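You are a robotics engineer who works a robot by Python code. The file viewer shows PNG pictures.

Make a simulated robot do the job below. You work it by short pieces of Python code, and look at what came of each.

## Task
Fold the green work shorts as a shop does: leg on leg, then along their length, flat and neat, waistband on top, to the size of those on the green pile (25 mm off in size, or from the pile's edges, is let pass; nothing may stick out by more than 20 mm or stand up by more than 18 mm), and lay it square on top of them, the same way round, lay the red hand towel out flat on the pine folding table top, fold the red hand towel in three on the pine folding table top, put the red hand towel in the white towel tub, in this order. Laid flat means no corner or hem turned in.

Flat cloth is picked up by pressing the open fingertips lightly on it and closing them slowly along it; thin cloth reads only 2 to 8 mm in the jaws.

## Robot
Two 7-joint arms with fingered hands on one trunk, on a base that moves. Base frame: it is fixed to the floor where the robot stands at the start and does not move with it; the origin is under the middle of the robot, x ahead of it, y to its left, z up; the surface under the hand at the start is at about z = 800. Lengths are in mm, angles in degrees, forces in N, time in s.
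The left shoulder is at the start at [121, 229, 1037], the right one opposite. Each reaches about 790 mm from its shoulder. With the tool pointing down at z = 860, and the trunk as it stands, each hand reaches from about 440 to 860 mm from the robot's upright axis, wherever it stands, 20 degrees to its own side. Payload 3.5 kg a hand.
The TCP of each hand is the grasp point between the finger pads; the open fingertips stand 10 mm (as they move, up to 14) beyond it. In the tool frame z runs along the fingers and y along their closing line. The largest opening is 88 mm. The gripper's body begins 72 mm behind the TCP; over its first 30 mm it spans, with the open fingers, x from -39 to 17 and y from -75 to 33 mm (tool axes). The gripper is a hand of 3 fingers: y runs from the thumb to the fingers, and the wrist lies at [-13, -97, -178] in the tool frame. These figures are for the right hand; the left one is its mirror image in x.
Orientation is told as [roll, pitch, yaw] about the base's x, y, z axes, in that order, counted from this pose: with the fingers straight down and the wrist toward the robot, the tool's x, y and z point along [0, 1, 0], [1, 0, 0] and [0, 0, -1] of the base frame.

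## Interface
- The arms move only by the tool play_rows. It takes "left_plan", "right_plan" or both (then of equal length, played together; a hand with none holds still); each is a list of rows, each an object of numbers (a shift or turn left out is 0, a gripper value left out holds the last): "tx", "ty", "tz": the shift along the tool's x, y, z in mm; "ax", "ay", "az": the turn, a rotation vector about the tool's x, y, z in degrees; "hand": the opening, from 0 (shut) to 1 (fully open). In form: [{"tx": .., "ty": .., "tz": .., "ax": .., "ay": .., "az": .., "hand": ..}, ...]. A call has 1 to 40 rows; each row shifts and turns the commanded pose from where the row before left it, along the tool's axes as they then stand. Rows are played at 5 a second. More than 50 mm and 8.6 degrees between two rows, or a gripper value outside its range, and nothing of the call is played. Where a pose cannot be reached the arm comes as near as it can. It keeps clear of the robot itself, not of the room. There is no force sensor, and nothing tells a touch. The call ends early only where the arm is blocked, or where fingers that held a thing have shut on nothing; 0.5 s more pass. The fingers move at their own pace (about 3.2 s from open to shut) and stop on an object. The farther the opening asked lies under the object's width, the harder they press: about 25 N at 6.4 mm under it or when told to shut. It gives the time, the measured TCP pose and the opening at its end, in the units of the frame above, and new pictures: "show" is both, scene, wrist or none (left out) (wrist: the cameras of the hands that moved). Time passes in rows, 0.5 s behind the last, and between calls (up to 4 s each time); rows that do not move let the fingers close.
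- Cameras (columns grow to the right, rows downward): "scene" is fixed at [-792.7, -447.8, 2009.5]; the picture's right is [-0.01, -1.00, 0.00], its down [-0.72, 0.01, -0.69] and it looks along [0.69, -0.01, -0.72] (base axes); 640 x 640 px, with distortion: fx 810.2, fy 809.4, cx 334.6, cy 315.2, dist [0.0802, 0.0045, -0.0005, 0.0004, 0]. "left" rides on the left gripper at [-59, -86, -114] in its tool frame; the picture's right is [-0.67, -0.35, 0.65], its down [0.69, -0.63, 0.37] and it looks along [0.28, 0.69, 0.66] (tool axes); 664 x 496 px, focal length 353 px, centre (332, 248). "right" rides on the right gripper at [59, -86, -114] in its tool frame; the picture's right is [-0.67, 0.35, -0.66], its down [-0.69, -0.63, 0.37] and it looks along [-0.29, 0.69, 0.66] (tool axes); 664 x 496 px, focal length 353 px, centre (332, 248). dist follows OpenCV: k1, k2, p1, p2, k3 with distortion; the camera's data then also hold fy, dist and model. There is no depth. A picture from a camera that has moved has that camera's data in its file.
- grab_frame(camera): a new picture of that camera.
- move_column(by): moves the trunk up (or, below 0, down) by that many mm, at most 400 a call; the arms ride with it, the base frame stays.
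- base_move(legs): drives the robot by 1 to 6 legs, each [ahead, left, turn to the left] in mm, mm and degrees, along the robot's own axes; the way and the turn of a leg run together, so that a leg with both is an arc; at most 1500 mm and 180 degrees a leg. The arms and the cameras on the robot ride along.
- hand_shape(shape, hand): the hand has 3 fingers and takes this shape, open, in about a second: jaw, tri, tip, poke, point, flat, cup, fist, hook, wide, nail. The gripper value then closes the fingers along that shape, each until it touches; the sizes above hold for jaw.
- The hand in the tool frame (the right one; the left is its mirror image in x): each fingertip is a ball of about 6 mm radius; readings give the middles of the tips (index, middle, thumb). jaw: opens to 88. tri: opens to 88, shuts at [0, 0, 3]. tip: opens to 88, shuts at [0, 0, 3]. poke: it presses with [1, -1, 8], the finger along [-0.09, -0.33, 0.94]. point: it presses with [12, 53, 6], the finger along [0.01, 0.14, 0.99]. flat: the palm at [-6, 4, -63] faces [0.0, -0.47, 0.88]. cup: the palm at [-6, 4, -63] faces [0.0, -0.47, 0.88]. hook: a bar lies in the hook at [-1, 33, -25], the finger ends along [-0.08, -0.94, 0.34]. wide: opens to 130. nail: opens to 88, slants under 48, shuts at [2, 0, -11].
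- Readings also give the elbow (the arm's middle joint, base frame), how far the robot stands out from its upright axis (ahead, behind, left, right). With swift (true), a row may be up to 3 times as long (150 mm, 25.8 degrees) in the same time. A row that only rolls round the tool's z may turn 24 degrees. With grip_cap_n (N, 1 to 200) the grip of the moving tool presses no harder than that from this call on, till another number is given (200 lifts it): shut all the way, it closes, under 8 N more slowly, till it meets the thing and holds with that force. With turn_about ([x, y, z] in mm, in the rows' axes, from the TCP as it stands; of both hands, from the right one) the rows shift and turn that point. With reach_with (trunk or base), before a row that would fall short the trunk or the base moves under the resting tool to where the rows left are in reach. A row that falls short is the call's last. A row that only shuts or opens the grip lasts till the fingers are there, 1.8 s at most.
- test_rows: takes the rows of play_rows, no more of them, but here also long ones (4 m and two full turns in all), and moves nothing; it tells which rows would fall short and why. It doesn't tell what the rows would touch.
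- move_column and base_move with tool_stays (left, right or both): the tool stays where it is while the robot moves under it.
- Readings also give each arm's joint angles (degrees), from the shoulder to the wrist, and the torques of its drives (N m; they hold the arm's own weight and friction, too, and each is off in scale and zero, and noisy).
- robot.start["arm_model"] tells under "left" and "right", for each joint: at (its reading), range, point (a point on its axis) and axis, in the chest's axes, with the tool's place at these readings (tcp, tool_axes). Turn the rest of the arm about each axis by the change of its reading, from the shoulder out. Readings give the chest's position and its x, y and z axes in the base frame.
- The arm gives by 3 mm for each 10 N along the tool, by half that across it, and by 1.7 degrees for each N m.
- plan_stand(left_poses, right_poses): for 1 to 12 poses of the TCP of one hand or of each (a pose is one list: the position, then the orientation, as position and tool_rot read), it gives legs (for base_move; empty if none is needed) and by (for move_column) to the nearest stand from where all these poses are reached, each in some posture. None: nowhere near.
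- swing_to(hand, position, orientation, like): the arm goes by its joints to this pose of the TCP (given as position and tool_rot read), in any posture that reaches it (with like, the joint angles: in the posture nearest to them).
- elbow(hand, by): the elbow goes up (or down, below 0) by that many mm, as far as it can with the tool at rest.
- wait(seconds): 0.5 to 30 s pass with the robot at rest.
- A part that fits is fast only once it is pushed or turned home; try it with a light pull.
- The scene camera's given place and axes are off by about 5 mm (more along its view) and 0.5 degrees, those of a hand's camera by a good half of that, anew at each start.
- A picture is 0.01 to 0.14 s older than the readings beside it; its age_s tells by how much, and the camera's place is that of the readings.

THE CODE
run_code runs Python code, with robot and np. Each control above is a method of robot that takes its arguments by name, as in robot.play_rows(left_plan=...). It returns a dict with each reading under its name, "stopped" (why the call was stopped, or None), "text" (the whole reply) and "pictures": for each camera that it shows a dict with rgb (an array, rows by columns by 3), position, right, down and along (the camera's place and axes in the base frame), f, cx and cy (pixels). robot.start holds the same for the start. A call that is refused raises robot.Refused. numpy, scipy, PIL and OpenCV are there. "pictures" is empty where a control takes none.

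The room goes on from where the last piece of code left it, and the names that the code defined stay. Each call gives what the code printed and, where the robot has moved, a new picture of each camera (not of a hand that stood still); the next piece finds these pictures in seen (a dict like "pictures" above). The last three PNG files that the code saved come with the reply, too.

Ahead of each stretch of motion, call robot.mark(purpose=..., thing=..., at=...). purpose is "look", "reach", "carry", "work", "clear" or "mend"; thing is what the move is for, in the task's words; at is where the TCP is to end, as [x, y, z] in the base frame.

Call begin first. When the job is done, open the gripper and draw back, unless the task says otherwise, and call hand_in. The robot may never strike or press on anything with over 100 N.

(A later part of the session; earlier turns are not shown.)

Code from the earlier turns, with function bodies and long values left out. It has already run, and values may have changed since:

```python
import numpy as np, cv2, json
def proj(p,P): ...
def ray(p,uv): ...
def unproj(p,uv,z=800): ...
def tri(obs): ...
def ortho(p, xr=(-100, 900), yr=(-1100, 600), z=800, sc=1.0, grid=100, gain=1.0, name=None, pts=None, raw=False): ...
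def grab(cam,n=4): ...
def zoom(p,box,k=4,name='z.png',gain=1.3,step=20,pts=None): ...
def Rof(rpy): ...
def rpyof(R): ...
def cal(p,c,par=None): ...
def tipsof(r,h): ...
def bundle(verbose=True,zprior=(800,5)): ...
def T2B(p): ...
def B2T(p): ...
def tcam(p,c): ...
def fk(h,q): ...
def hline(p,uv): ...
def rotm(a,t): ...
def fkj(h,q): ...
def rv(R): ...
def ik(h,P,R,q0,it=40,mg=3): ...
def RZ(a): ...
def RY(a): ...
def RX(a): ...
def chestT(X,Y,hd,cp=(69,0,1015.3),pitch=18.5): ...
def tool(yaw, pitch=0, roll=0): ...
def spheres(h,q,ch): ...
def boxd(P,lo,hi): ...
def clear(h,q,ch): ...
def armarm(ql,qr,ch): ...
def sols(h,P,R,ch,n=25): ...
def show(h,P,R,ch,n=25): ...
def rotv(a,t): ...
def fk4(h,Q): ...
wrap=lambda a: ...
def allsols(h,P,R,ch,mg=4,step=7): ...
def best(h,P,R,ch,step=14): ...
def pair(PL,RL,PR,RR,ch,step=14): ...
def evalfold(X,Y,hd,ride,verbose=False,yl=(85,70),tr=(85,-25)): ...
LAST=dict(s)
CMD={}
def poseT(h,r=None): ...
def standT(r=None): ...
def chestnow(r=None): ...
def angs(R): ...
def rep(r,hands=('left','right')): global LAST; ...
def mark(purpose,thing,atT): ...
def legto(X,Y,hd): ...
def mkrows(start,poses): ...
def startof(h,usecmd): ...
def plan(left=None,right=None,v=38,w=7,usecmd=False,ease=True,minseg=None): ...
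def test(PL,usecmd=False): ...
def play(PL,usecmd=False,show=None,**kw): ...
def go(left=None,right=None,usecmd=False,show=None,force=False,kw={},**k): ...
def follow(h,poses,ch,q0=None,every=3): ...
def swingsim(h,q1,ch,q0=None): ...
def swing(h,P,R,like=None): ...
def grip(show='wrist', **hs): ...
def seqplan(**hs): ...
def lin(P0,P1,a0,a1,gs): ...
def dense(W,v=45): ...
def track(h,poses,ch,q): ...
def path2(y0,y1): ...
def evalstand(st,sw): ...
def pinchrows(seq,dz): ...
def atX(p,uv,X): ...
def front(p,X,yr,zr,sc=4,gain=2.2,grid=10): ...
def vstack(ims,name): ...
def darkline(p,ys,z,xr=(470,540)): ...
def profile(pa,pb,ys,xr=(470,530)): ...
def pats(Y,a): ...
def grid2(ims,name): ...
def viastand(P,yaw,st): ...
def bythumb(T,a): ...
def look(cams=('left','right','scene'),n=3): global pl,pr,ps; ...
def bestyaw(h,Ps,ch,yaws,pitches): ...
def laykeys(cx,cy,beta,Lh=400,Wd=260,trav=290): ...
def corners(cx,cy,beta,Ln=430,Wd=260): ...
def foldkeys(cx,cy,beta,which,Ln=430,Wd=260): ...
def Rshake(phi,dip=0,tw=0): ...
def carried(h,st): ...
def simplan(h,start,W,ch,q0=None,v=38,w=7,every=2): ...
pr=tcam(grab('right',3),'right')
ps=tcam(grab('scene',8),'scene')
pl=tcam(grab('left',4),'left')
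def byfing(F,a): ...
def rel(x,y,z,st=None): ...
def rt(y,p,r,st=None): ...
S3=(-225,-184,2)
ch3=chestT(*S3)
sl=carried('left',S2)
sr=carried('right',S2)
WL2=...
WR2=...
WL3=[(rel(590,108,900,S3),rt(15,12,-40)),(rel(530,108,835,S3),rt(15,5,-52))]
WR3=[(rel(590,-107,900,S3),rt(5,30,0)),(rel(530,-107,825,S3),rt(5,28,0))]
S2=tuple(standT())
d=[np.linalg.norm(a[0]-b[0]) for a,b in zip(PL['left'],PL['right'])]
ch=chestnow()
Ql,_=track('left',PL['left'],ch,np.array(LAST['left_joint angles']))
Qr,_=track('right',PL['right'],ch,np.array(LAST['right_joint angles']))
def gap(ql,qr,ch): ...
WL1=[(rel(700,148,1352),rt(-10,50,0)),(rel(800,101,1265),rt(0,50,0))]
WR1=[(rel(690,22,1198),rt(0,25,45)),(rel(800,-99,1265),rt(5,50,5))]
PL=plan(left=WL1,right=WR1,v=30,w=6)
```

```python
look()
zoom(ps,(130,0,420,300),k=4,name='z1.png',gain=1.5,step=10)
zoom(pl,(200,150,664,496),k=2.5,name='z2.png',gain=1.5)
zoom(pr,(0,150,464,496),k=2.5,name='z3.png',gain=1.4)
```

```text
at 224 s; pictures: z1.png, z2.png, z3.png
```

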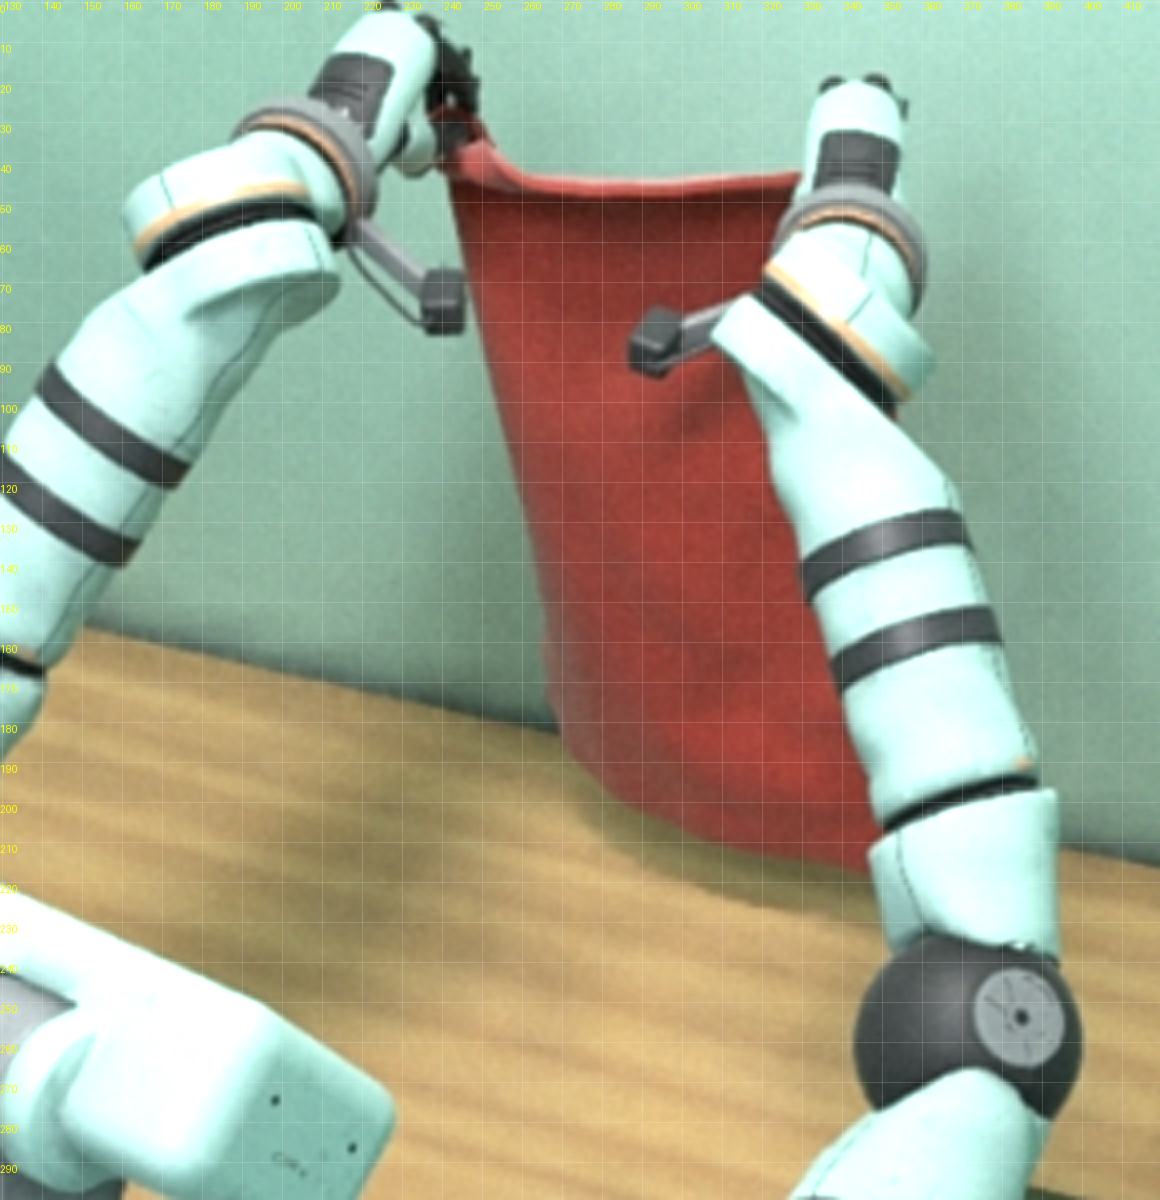

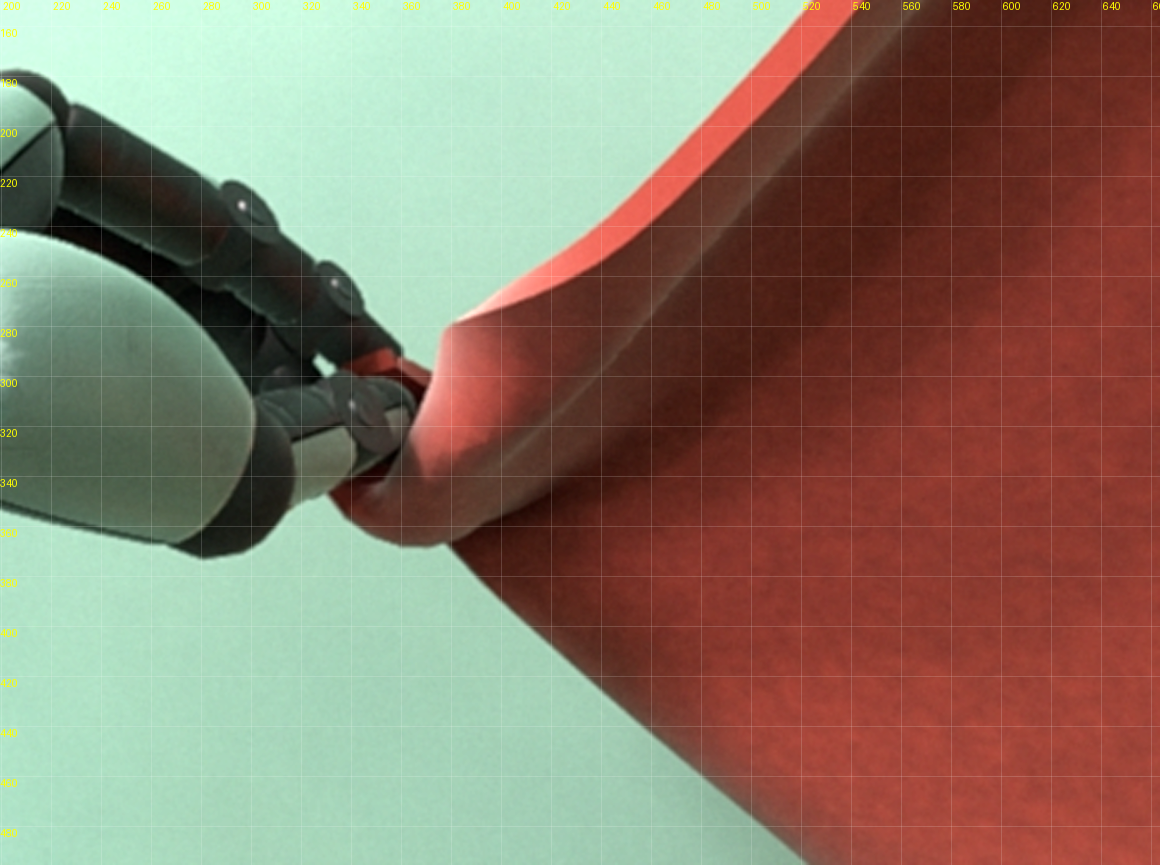

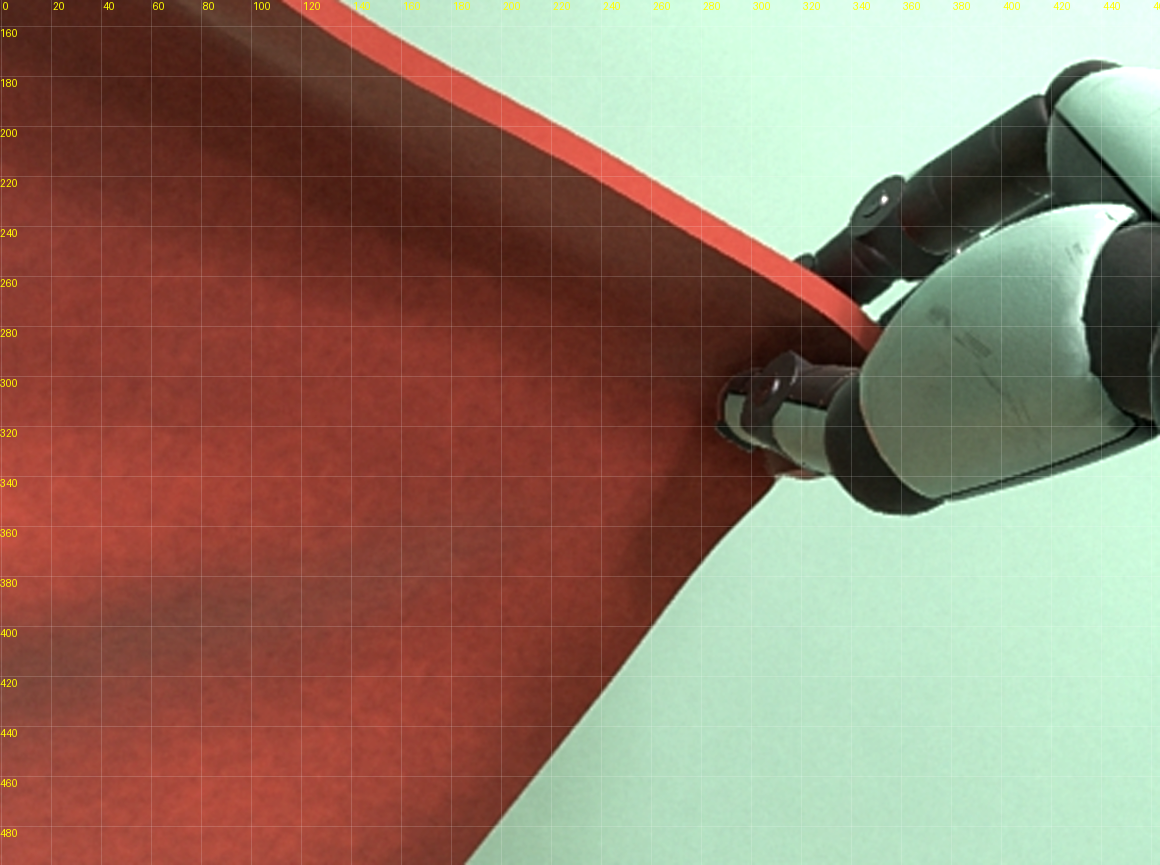

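```python
for uv in [(344,218),(320,212.5),(305,209),(285,200),(272,189),(267,175)]:
    print(uv,[atX(ps,uv,X).round().tolist() for X in (690,710,730,750)])
```

```text
(344, 218) [[690.0, -256.0, 876.0], [710.0, -249.0, 858.0], [730.0, -242.0, 841.0], [750.0, -235.0, 823.0]]
(320, 212.5) [[690.0, -201.0, 876.0], [710.0, -193.0, 858.0], [730.0, -185.0, 841.0], [750.0, -177.0, 823.0]]
(305, 209) [[690.0, -166.0, 876.0], [710.0, -157.0, 859.0], [730.0, -149.0, 841.0], [750.0, -141.0, 823.0]]
(285, 200) [[690.0, -119.0, 889.0], [710.0, -110.0, 871.0], [730.0, -101.0, 854.0], [750.0, -92.0, 836.0]]
(272, 189) [[690.0, -90.0, 911.0], [710.0, -81.0, 894.0], [730.0, -71.0, 877.0], [750.0, -62.0, 860.0]]
(267, 175) [[690.0, -81.0, 947.0], [710.0, -71.0, 930.0], [730.0, -62.0, 913.0], [750.0, -52.0, 897.0]]
at 224 s; pictures: none, as the robot has not moved
```

```python
WL2=[(rel(833,101,1225),rt(0,53,0)),(rel(826,101,1196),rt(0,53,0)),(rel(760,101,1135),rt(5,42,-3)),(rel(645,102,1010),rt(12,20,-18))]
WR2=[(rel(833,-99,1225),rt(5,53,3)),(rel(826,-99,1196),rt(5,53,3)),(rel(760,-99,1135),rt(5,46,2)),(rel(645,-99,1010),rt(5,35,0))]
PL=plan(left=WL2,right=WR2,v=26,w=6,usecmd=True,minseg=[2.5,1.5,1,1])
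ch=chestnow()
Ql,_=track('left',PL['left'],ch,np.array(LAST['left_joint angles']));Qr,_=track('right',PL['right'],ch,np.array(LAST['right_joint angles']))
print([round(gap(a,b,ch)) for a,b in zip(Ql,Qr)]);print(Ql[-1].round(),clear('left',Ql[-1],ch),Qr[-1].round(),clear('right',Qr[-1],ch))
assert min(clear('left',Ql[-1],ch))>25
mark('work','red hand towel',WR2[-1][0])
if test(PL,True): play(PL,True)
look()
zoom(ps,(130,100,420,360),k=4,name='z1.png',gain=1.5,step=10)
```

```text
[61, 59, 57, 57, 57, 54, 52, 50, 51, 54, 57, 61, 65, 70, 74, 76]
[  78.   22.   -9.  108.   60. -131.   94.] (np.float64(215.96235094408735), np.float64(29.859466599599045), np.float64(119.53309601121134)) [  87.   51.  -41.  115.   56. -101.   94.] (np.float64(235.50254253792775), np.float64(123.32541437731652), np.float64(158.9565066487775))
test: ['every row is in reach']
t 228.5 stopped: None stand [-100.4 -178.4    2.1] chest z 1015.4 out [680.0, 250.0, 330.0, 450.0]
  left [ 540.8  -55.  1009.6] ypr [ 14.3  20.2 -17.9] w 1.8 elb [291. 105. 894.] q [78, 23, -10, 109, 60, -131, 95] tipz [4.4, 1.1, 0.5]
  right [ 549.3 -255.2 1009.5] ypr [ 7.2 35.  -0.2] w 0.0 elb [ 301. -545.  988.] q [88, 52, -42, 115, 56, -101, 94] tipz [4.0, 1.0, 2.6]
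  >> ["left joints allow a turn about the tool's z of: [160.0, -50.0]", "right joints allow a turn about the tool's z of: [50.0, -300.0]"]
   err left [ 0.2 -1.4 -0.4]
   err right [ 1.5 -0.8 -0.5]
at 229 s; pictures: scene, right, left, z1.png
```

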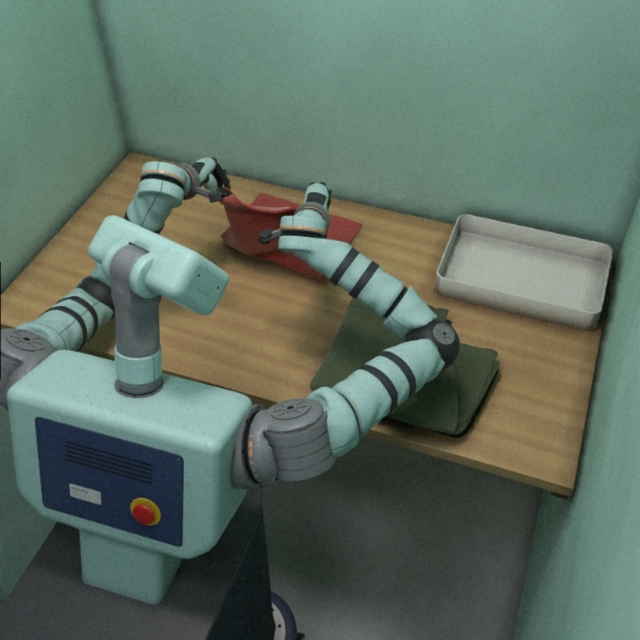

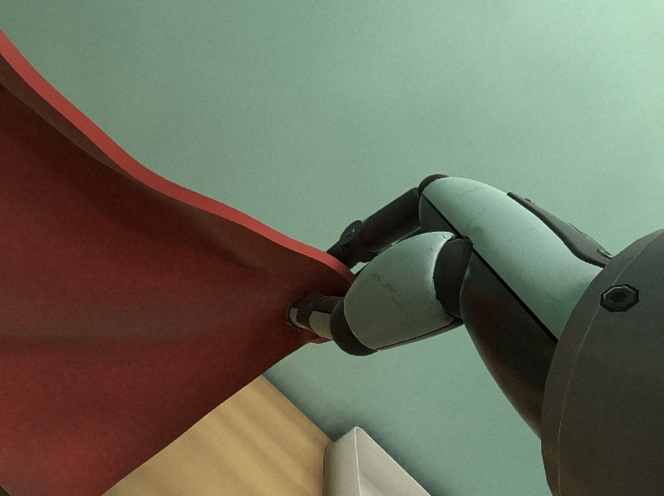

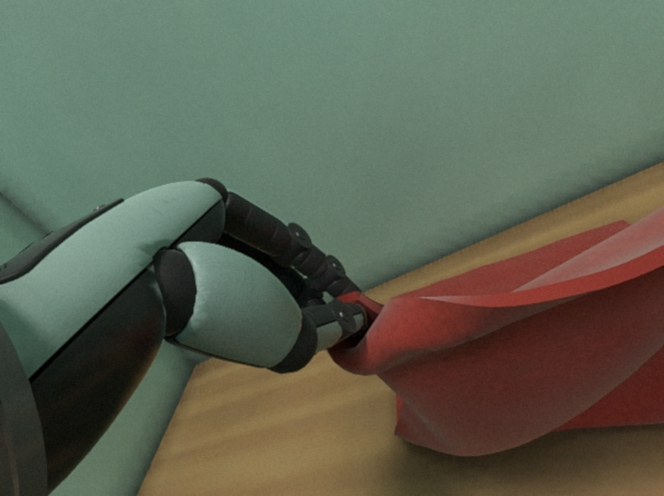

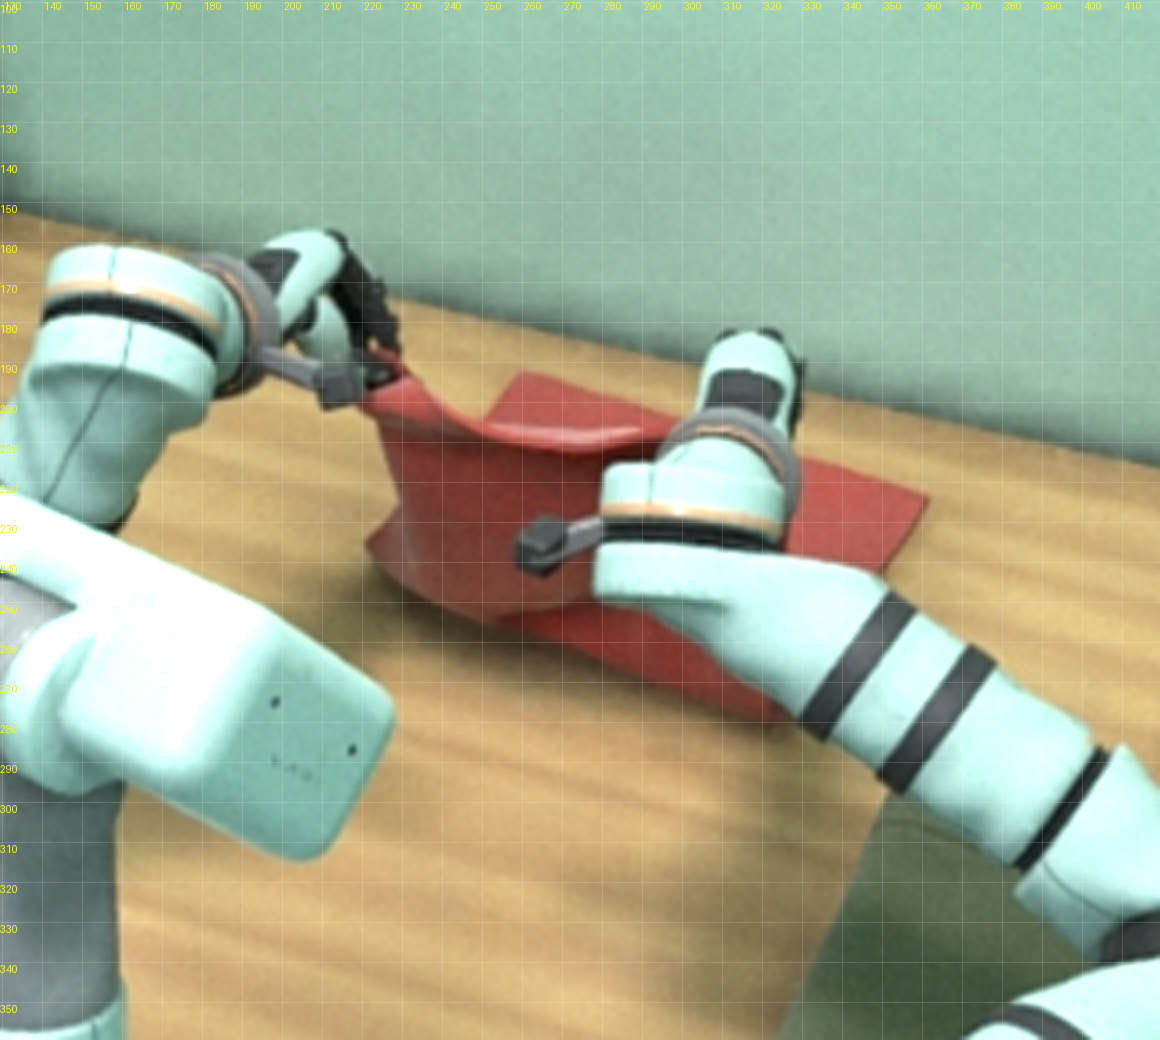

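```python
Bc=unproj(ps,(260,192.3),804);Cc=unproj(ps,(361,223.3),804);print(Bc,Cc,np.linalg.norm(Bc-Cc))
print(unproj(pl,(626,221),804))
S3=(S2[0]-110,S2[1]-4,S2[2])
mark('work','red hand towel',carried('right',S3)[0])
rep(robot.base_move(legs=[[-110,0,0]]));CMD.clear()
look()
zoom(ps,(130,120,420,380),k=4,name='z1.png',gain=1.5,step=10)
```

```text
[794.01700509  -8.94067673 804.        ] [ 766.35647776 -270.50644181  804.        ] 263.02424647220903
[ 763.67223597 -274.92436197  804.        ]
t 230.5 stopped: None stand [-216.4 -182.6    2.4] chest z 1015.3 out [680.0, 240.0, 330.0, 450.0]
  left [ 431.6  -58.5 1008.9] ypr [ 14.1  20.1 -17.8] w 1.8 elb [180. 101. 894.] q [78, 23, -10, 108, 60, -131, 95] tipz [4.4, 1.1, 0.5]
  right [ 439.4 -258.7 1008.9] ypr [ 7.2 34.9 -0.2] w 0.0 elb [ 191. -549.  988.] q [88, 52, -42, 115, 56, -101, 94] tipz [4.0, 1.0, 2.6]
at 231 s; pictures: scene, right, left, z1.png
```

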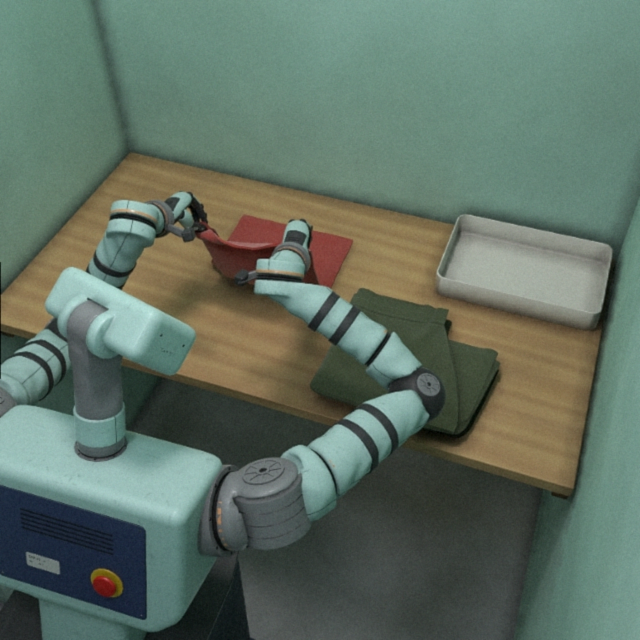

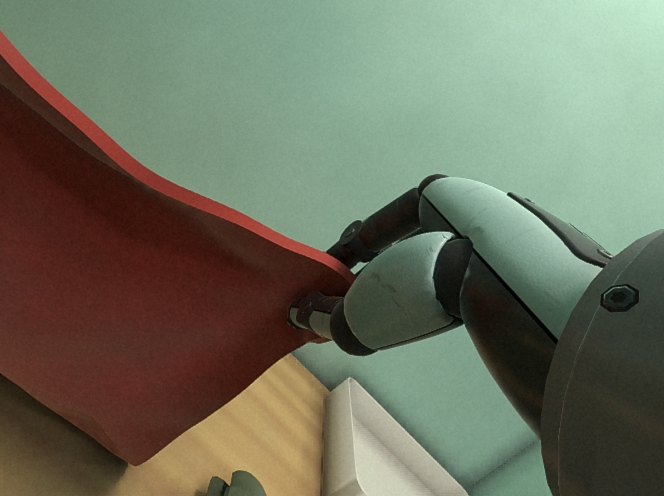

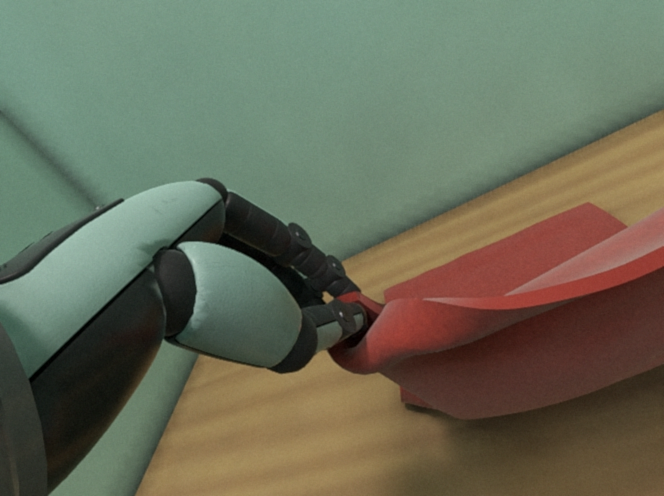

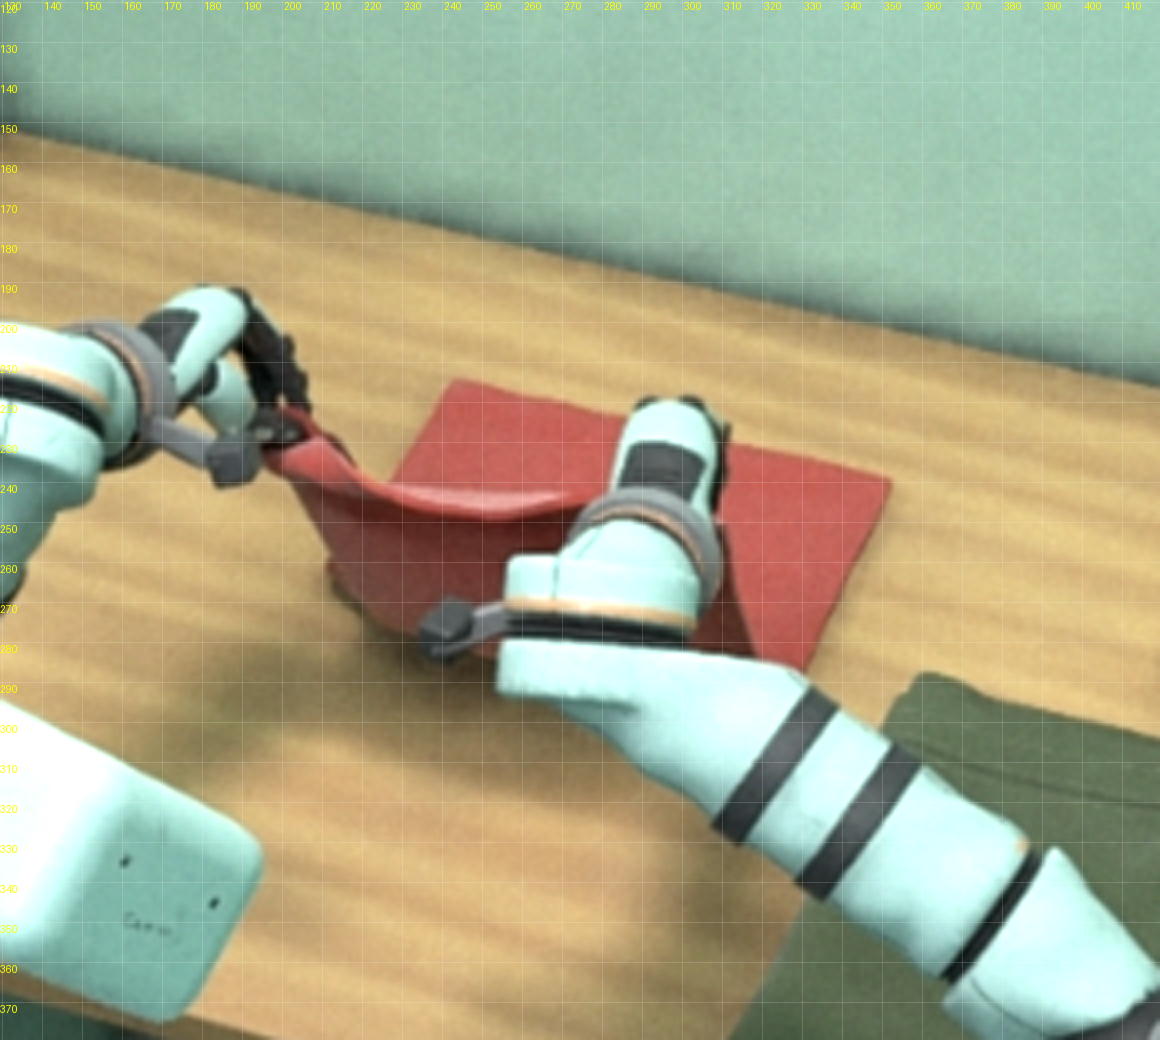

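```python
Bc=unproj(ps,(243,214.3),804);Cc=unproj(ps,(352.3,239.3),804);print(Bc,Cc,np.linalg.norm(Bc-Cc))
print(unproj(pl,(589,203),804), unproj(pr,(135,466),804))
ch=chestnow();S3=tuple(standT())
for rl,yw,z in[(-50,15,838),(-35,25,830)]:
    WL3=[((372,-54,905),tool(yw,12,rl*.75)),((312,-42,z),tool(yw,3,rl))]
    simplan('left',poseT('left'),WL3,ch,every=2);print()
WR3=[((375,-256,905),tool(5,32,0)),((312,-252,822),tool(3,25,0))]
q=simplan('right',poseT('right'),WR3,ch,every=2)
```

```text
[706.47330824  -3.88488393 804.        ] [ 707.98878708 -269.43538827  804.        ] 265.55482867122856
[ 706.30621075 -271.64006783  804.        ] [ 513.11220515 -281.4072359   804.        ]
0 [425. -58. 994.] [  75.   23.   -9.  110.   60. -128.   95.] 0 [174. 107. 876.] [211.  37. 122.]
2 [395. -56. 940.] [  61.   23.   -7.  120.   59. -119.   96.] 0 [132. 126. 819.] [192.  47. 121.]
4 [358. -52. 887.] [  47.   21.   -3.  127.   59. -107.   93.] 0 [ 71. 141. 767.] [177.  79. 113.]
6 [320. -44. 846.] [ 34.  20.  -0. 132.  61. -98.  90.] 0 [  7. 148. 735.] [170.  51. 103.]
7 [312. -42. 838.] [ 31.  19.   1. 133.  61. -96.  88.] 0 [ -7. 148. 730.] [170.  41. 101.]

0 [424. -58. 993.] [  75.   22.  -10.  110.   59. -132.   97.] 0 [176. 102. 878.] [216.  37. 120.]
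2 [394. -56. 939.] [  65.   19.  -11.  119.   57. -135.  106.] 0 [145. 102. 828.] [216.  36. 113.]
4 [356. -52. 883.] [  53.   18.  -11.  127.   55. -133.  110.] 0 [ 98. 111. 781.] [207.  67. 104.]
6 [320. -44. 839.] [  42.   19.  -10.  134.   54. -124.  110.] 0 [ 44. 133. 749.] [185.  60. 102.]
7 [312. -42. 830.] [  39.   20.  -10.  135.   54. -121.  109.] 0 [ 32. 138. 743.] [180.  51. 102.]

0 [ 431. -258.  993.] [  86.   52.  -43.  117.   55. -102.   96.] 0 [ 190. -551.  977.] [228. 122. 161.]
2 [ 397. -257.  937.] [  79.   51.  -46.  125.   52. -108.  104.] 0 [ 180. -557.  945.] [222.  95. 162.]
4 [ 357. -255.  879.] [  72.   49.  -50.  131.   49. -116.  112.] 0 [ 168. -557.  908.] [222.  67. 143.]
6 [ 320. -253.  832.] [  66.   46.  -53.  135.   48. -123.  118.] 0 [ 154. -552.  875.] [227.  51. 126.]
7 [ 312. -252.  822.] [  65.   45.  -54.  135.   48. -125.  120.] 0 [ 151. -551.  868.] [228.  49. 122.]
at 231 s; pictures: none, as the robot has not moved
```

```python
WL3=[((368,-54,905),tool(17,12,-38)),((306,-45,836),tool(17,3,-52))]
WR3=[((372,-256,905),tool(5,32,0)),((309,-253,822),tool(3,25,0))]
mark('work','red hand towel',WR3[-1][0])
go(left=WL3,right=WR3,v=24,w=6)
look()
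zoom(ps,(100,180,400,440),k=4,name='z1.png',gain=1.5,step=10)
zoom(pl,(200,150,664,496),k=2.5,name='z2.png',gain=1.5)
zoom(pr,(0,100,464,496),k=2.5,name='z3.png',gain=1.4)
```

```text
test: ['every row is in reach']
t 234.1 stopped: None stand [-216.3 -182.6    2.4] chest z 1015.4 out [560.0, 240.0, 380.0, 450.0]
  left [305.3 -44.4 836.8] ypr [ 16.8   3.2 -51.9] w 1.8 elb [-22. 142. 725.] q [29, 18, 0, 135, 58, -94, 89] tipz [4.0, 1.1, 0.6]
  right [ 307.6 -252.8  822.9] ypr [ 3.2 25.1 -0.2] w 0.0 elb [ 147. -550.  865.] q [64, 44, -53, 136, 49, -127, 120] tipz [4.0, 1.0, 2.6]
  >> ["left joints allow a turn about the tool's z of: [300.0, -40.0]", "right joints allow a turn about the tool's z of: [60.0, -330.0]"]
   err left [-0.7  0.6  0.8]
   err right [-1.4  0.2  0.9]
at 234 s; pictures: scene, right, left, z1.png, z2.png, z3.png
```

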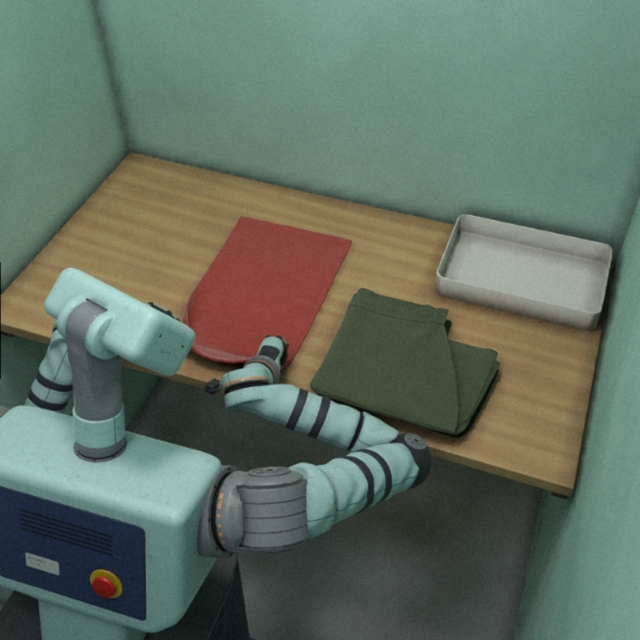

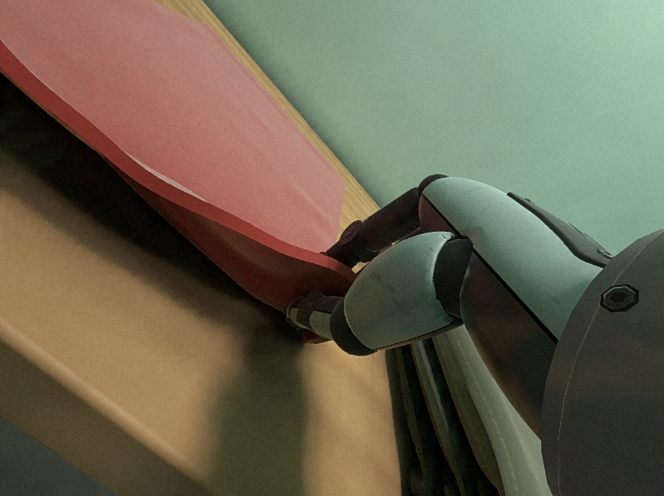

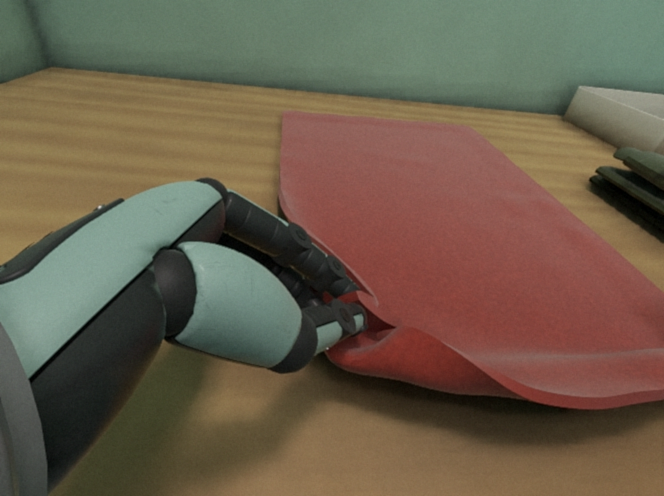

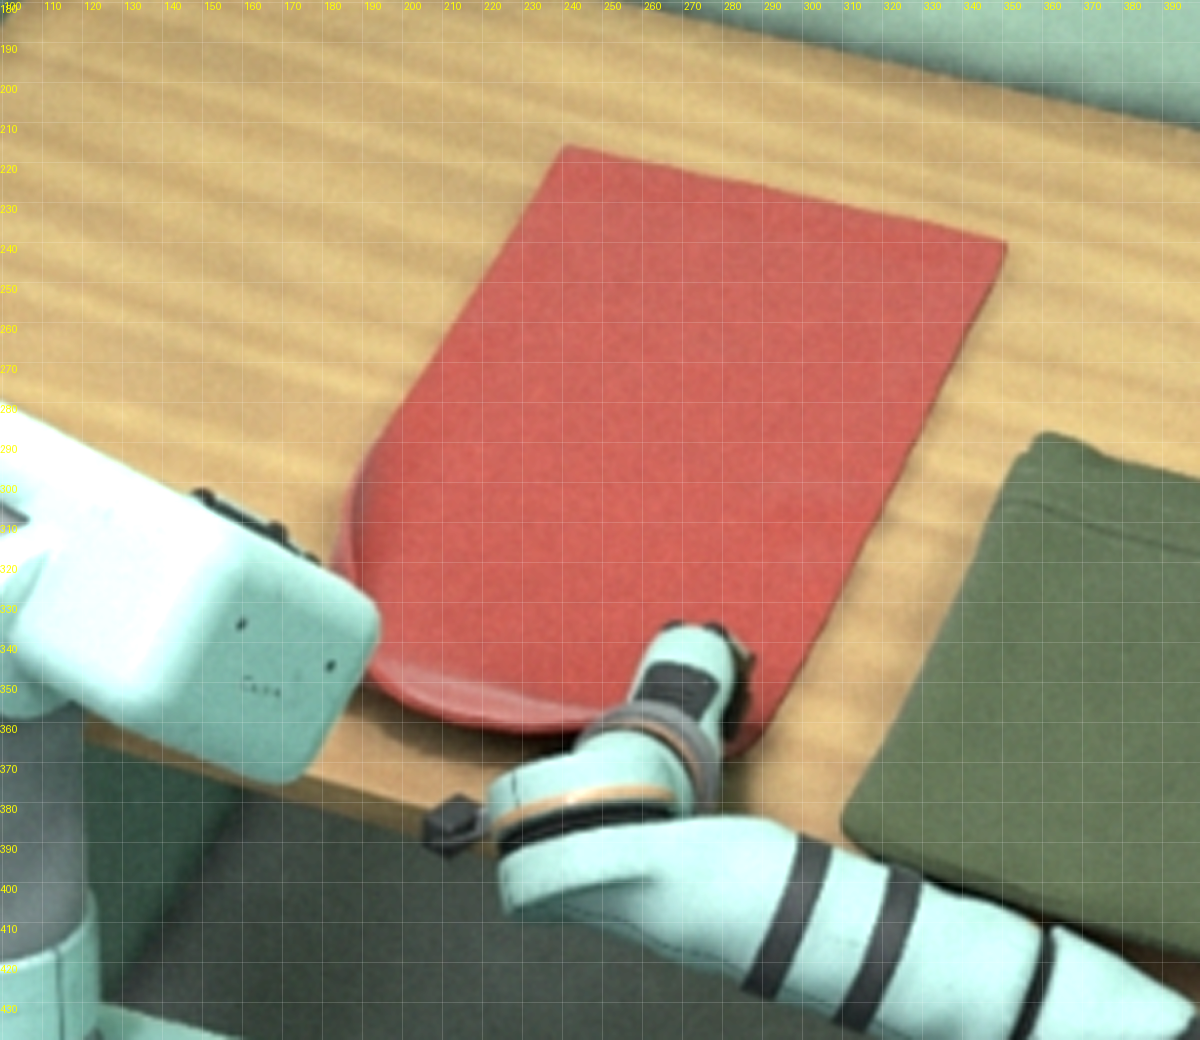

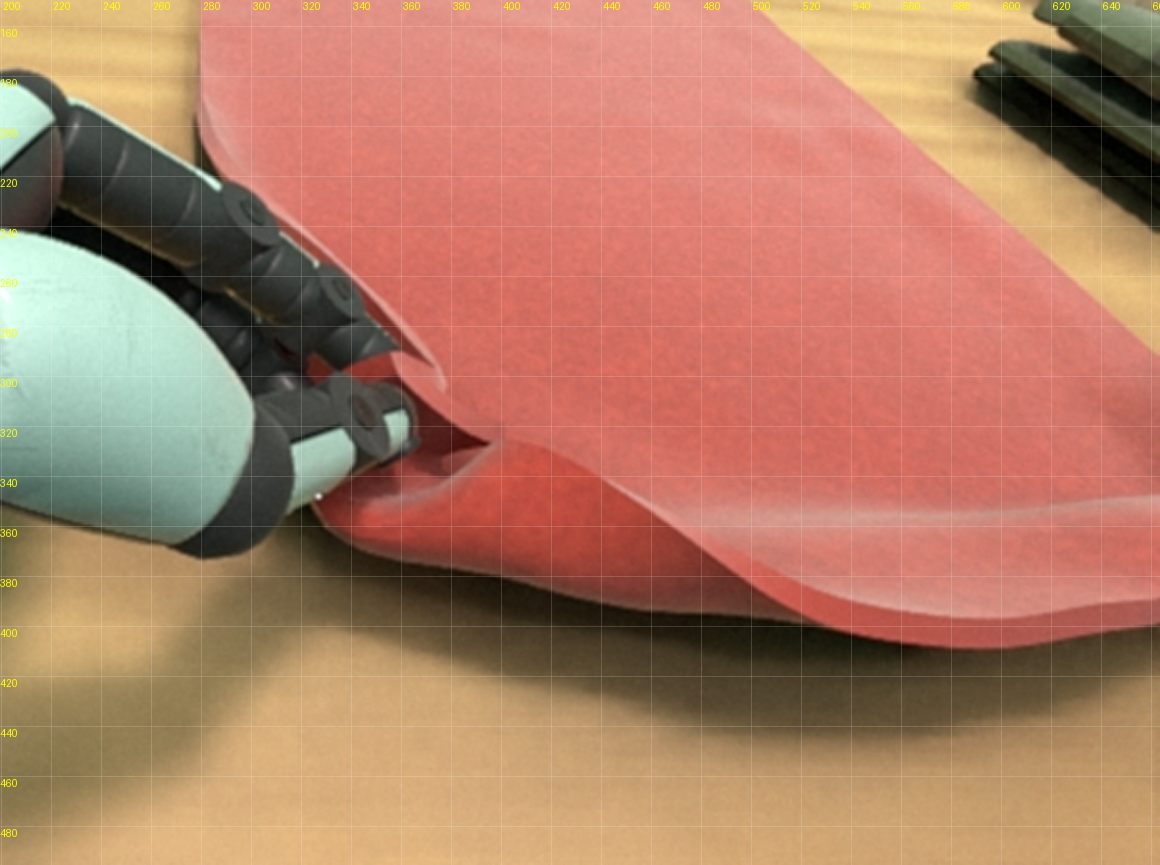

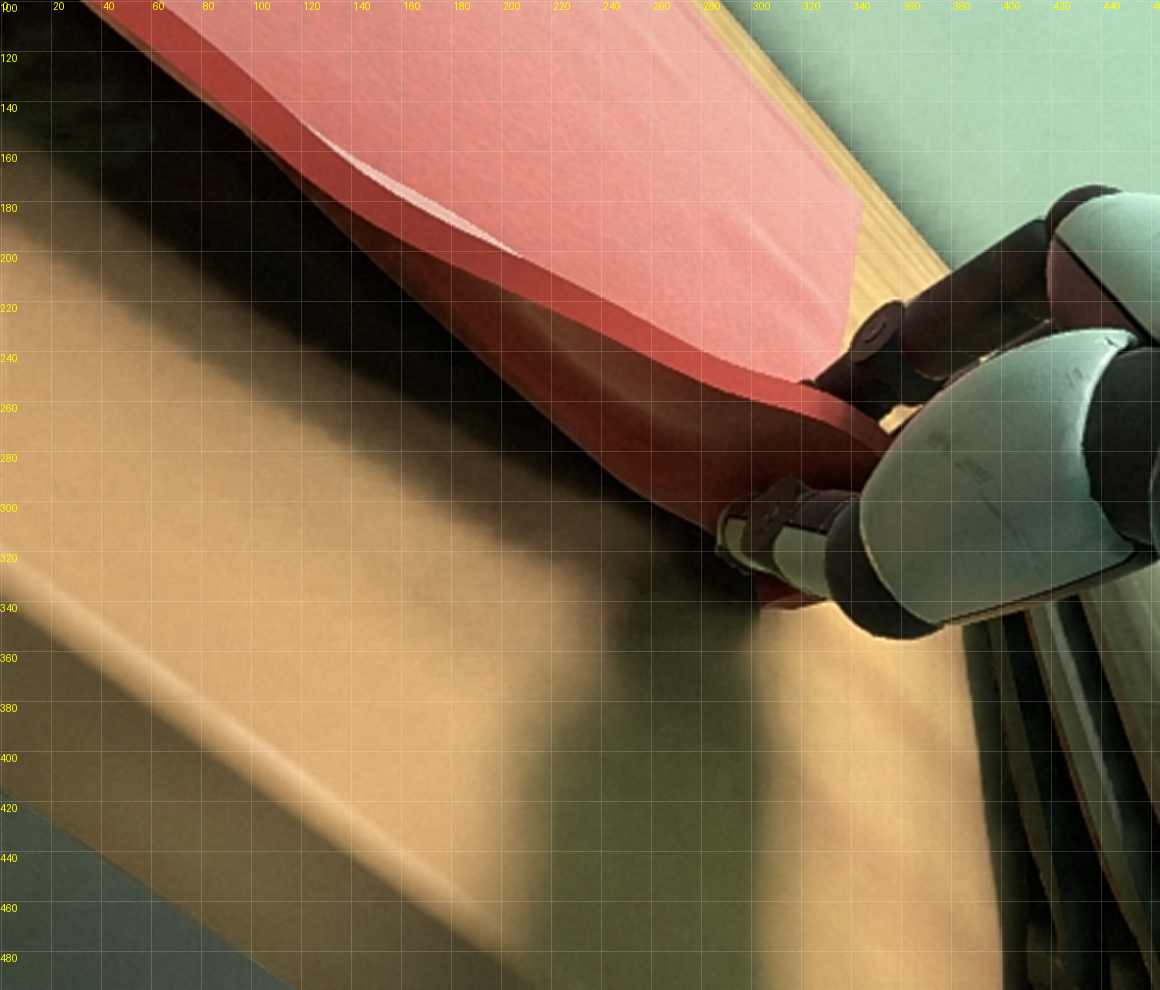

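```python
Pl,Pr=CMD['left'][0],CMD['right'][0]
sl_=lin(Pl,(302,-30,833),(17,3,-52),(17,3,-60),[0,0,0])+lin((302,-30,833),(302,-28,833),(17,3,-60),(17,3,-60),[.2,.35,.45,.45])
sl_+=lin((302,-28,833),(300,8,852),(17,3,-60),(14,3,-50),[.45]*3)+lin((300,8,852),(305,0,885),(14,3,-50),(8,2,-24),[.45]*4)
sr_=lin(Pr,(307,-253,820),(3,25,0),(3,25,0),[0,0,0])+lin((307,-253,820),(300,-253,822),(3,25,0),(3,18,0),[.2,.35,.45,.45])
sr_+=lin((300,-253,822),(284,-253,838),(3,18,0),(3,6,0),[.45]*3)+lin((284,-253,838),(292,-252,872),(3,6,0),(3,0,0),[.45]*4)
PL=seqplan(left=sl_,right=sr_)
ch=chestnow()
follow('left',PL['left'],ch);follow('right',PL['right'],ch)
mark('clear','red hand towel',(292,-252,872))
if test(PL,True): play(PL,True)
look()
zoom(ps,(100,180,400,440),k=4,name='z1.png',gain=1.5,step=10)
zoom(pl,(200,150,664,496),k=2.5,name='z2.png',gain=1.5)
zoom(pr,(0,100,464,496),k=2.5,name='z3.png',gain=1.4)
```

```text
0 [305. -40. 835.] [ 27.  17.   1. 134.  59. -90.  86.] 0 [-31. 142. 721.] [176.  32.  94.]
3 [302. -30. 833.] [ 23.  17.   5. 133.  61. -82.  81.] 0 [-52. 144. 717.] [174.  23.  93.]
6 [302. -28. 833.] [ 23.  17.   5. 133.  62. -82.  81.] 0 [-52. 145. 717.] [173.  23.  94.]
9 [300.   8. 852.] [ 29.  29.   8. 134.  73. -94.  87.] 0 [-21. 199. 747.] [119.  55. 133.]
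12 [304.   2. 877.] [  45.   43.   -3.  133.   84. -115.  103.] 0 [ 55. 240. 816.] [ 78. 102. 168.]
13 [305.   0. 885.] [  51.   46.   -8.  132.   89. -121.  108.] 0 [ 77. 247. 844.] [ 71. 105. 172.]
0 [ 308. -253.  821.] [  64.   45.  -54.  136.   48. -125.  120.] 0 [ 148. -552.  867.] [227.  49. 121.]
3 [ 305. -253.  820.] [  64.   45.  -53.  136.   51. -126.  120.] 0 [ 148. -550.  866.] [229.  50. 120.]
6 [ 300. -253.  822.] [  65.   43.  -49.  135.   60. -131.  121.] 0 [ 151. -545.  867.] [234.  47. 121.]
9 [ 284. -253.  838.] [  70.   42.  -43.  133.   88. -143.  130.] 0 [ 168. -533.  886.] [246.  48. 124.]
12 [ 290. -252.  864.] [  76.   44.  -42.  129.  100. -144.  132.] 0 [ 183. -531.  918.] [248.  69. 139.]
13 [ 292. -252.  872.] [  78.   45.  -41.  128.  103. -144.  132.] 0 [ 188. -530.  929.] [249.  77. 144.]
test: ['every row is in reach']
t 238.3 stopped: None stand [-216.3 -182.5    2.4] chest z 1015.5 out [580.0, 240.0, 500.0, 440.0]
  left [3.036e+02 7.000e-01 8.856e+02] ypr [  8.    1.9 -24.2] w 39.6 elb [ 74. 254. 853.] q [51, 49, -8, 132, 90, -119, 108] tipz [2.7, 2.6, 2.0]
  right [ 291.1 -252.7  871.5] ypr [ 3.   0.2 -0.1] w 40.0 elb [ 189. -537.  944.] q [81, 47, -44, 129, 103, -141, 133] tipz [2.9, 2.8, 1.6]
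  >> ["left joints allow a turn about the tool's z of: [140.0, -40.0]", "right joints allow a turn about the tool's z of: [30.0, -140.0]"]
   err left [-1.4  0.7  0.6]
   err right [-0.9 -0.7 -0.5]
at 238 s; pictures: scene, right, left, z1.png, z2.png, z3.png
```

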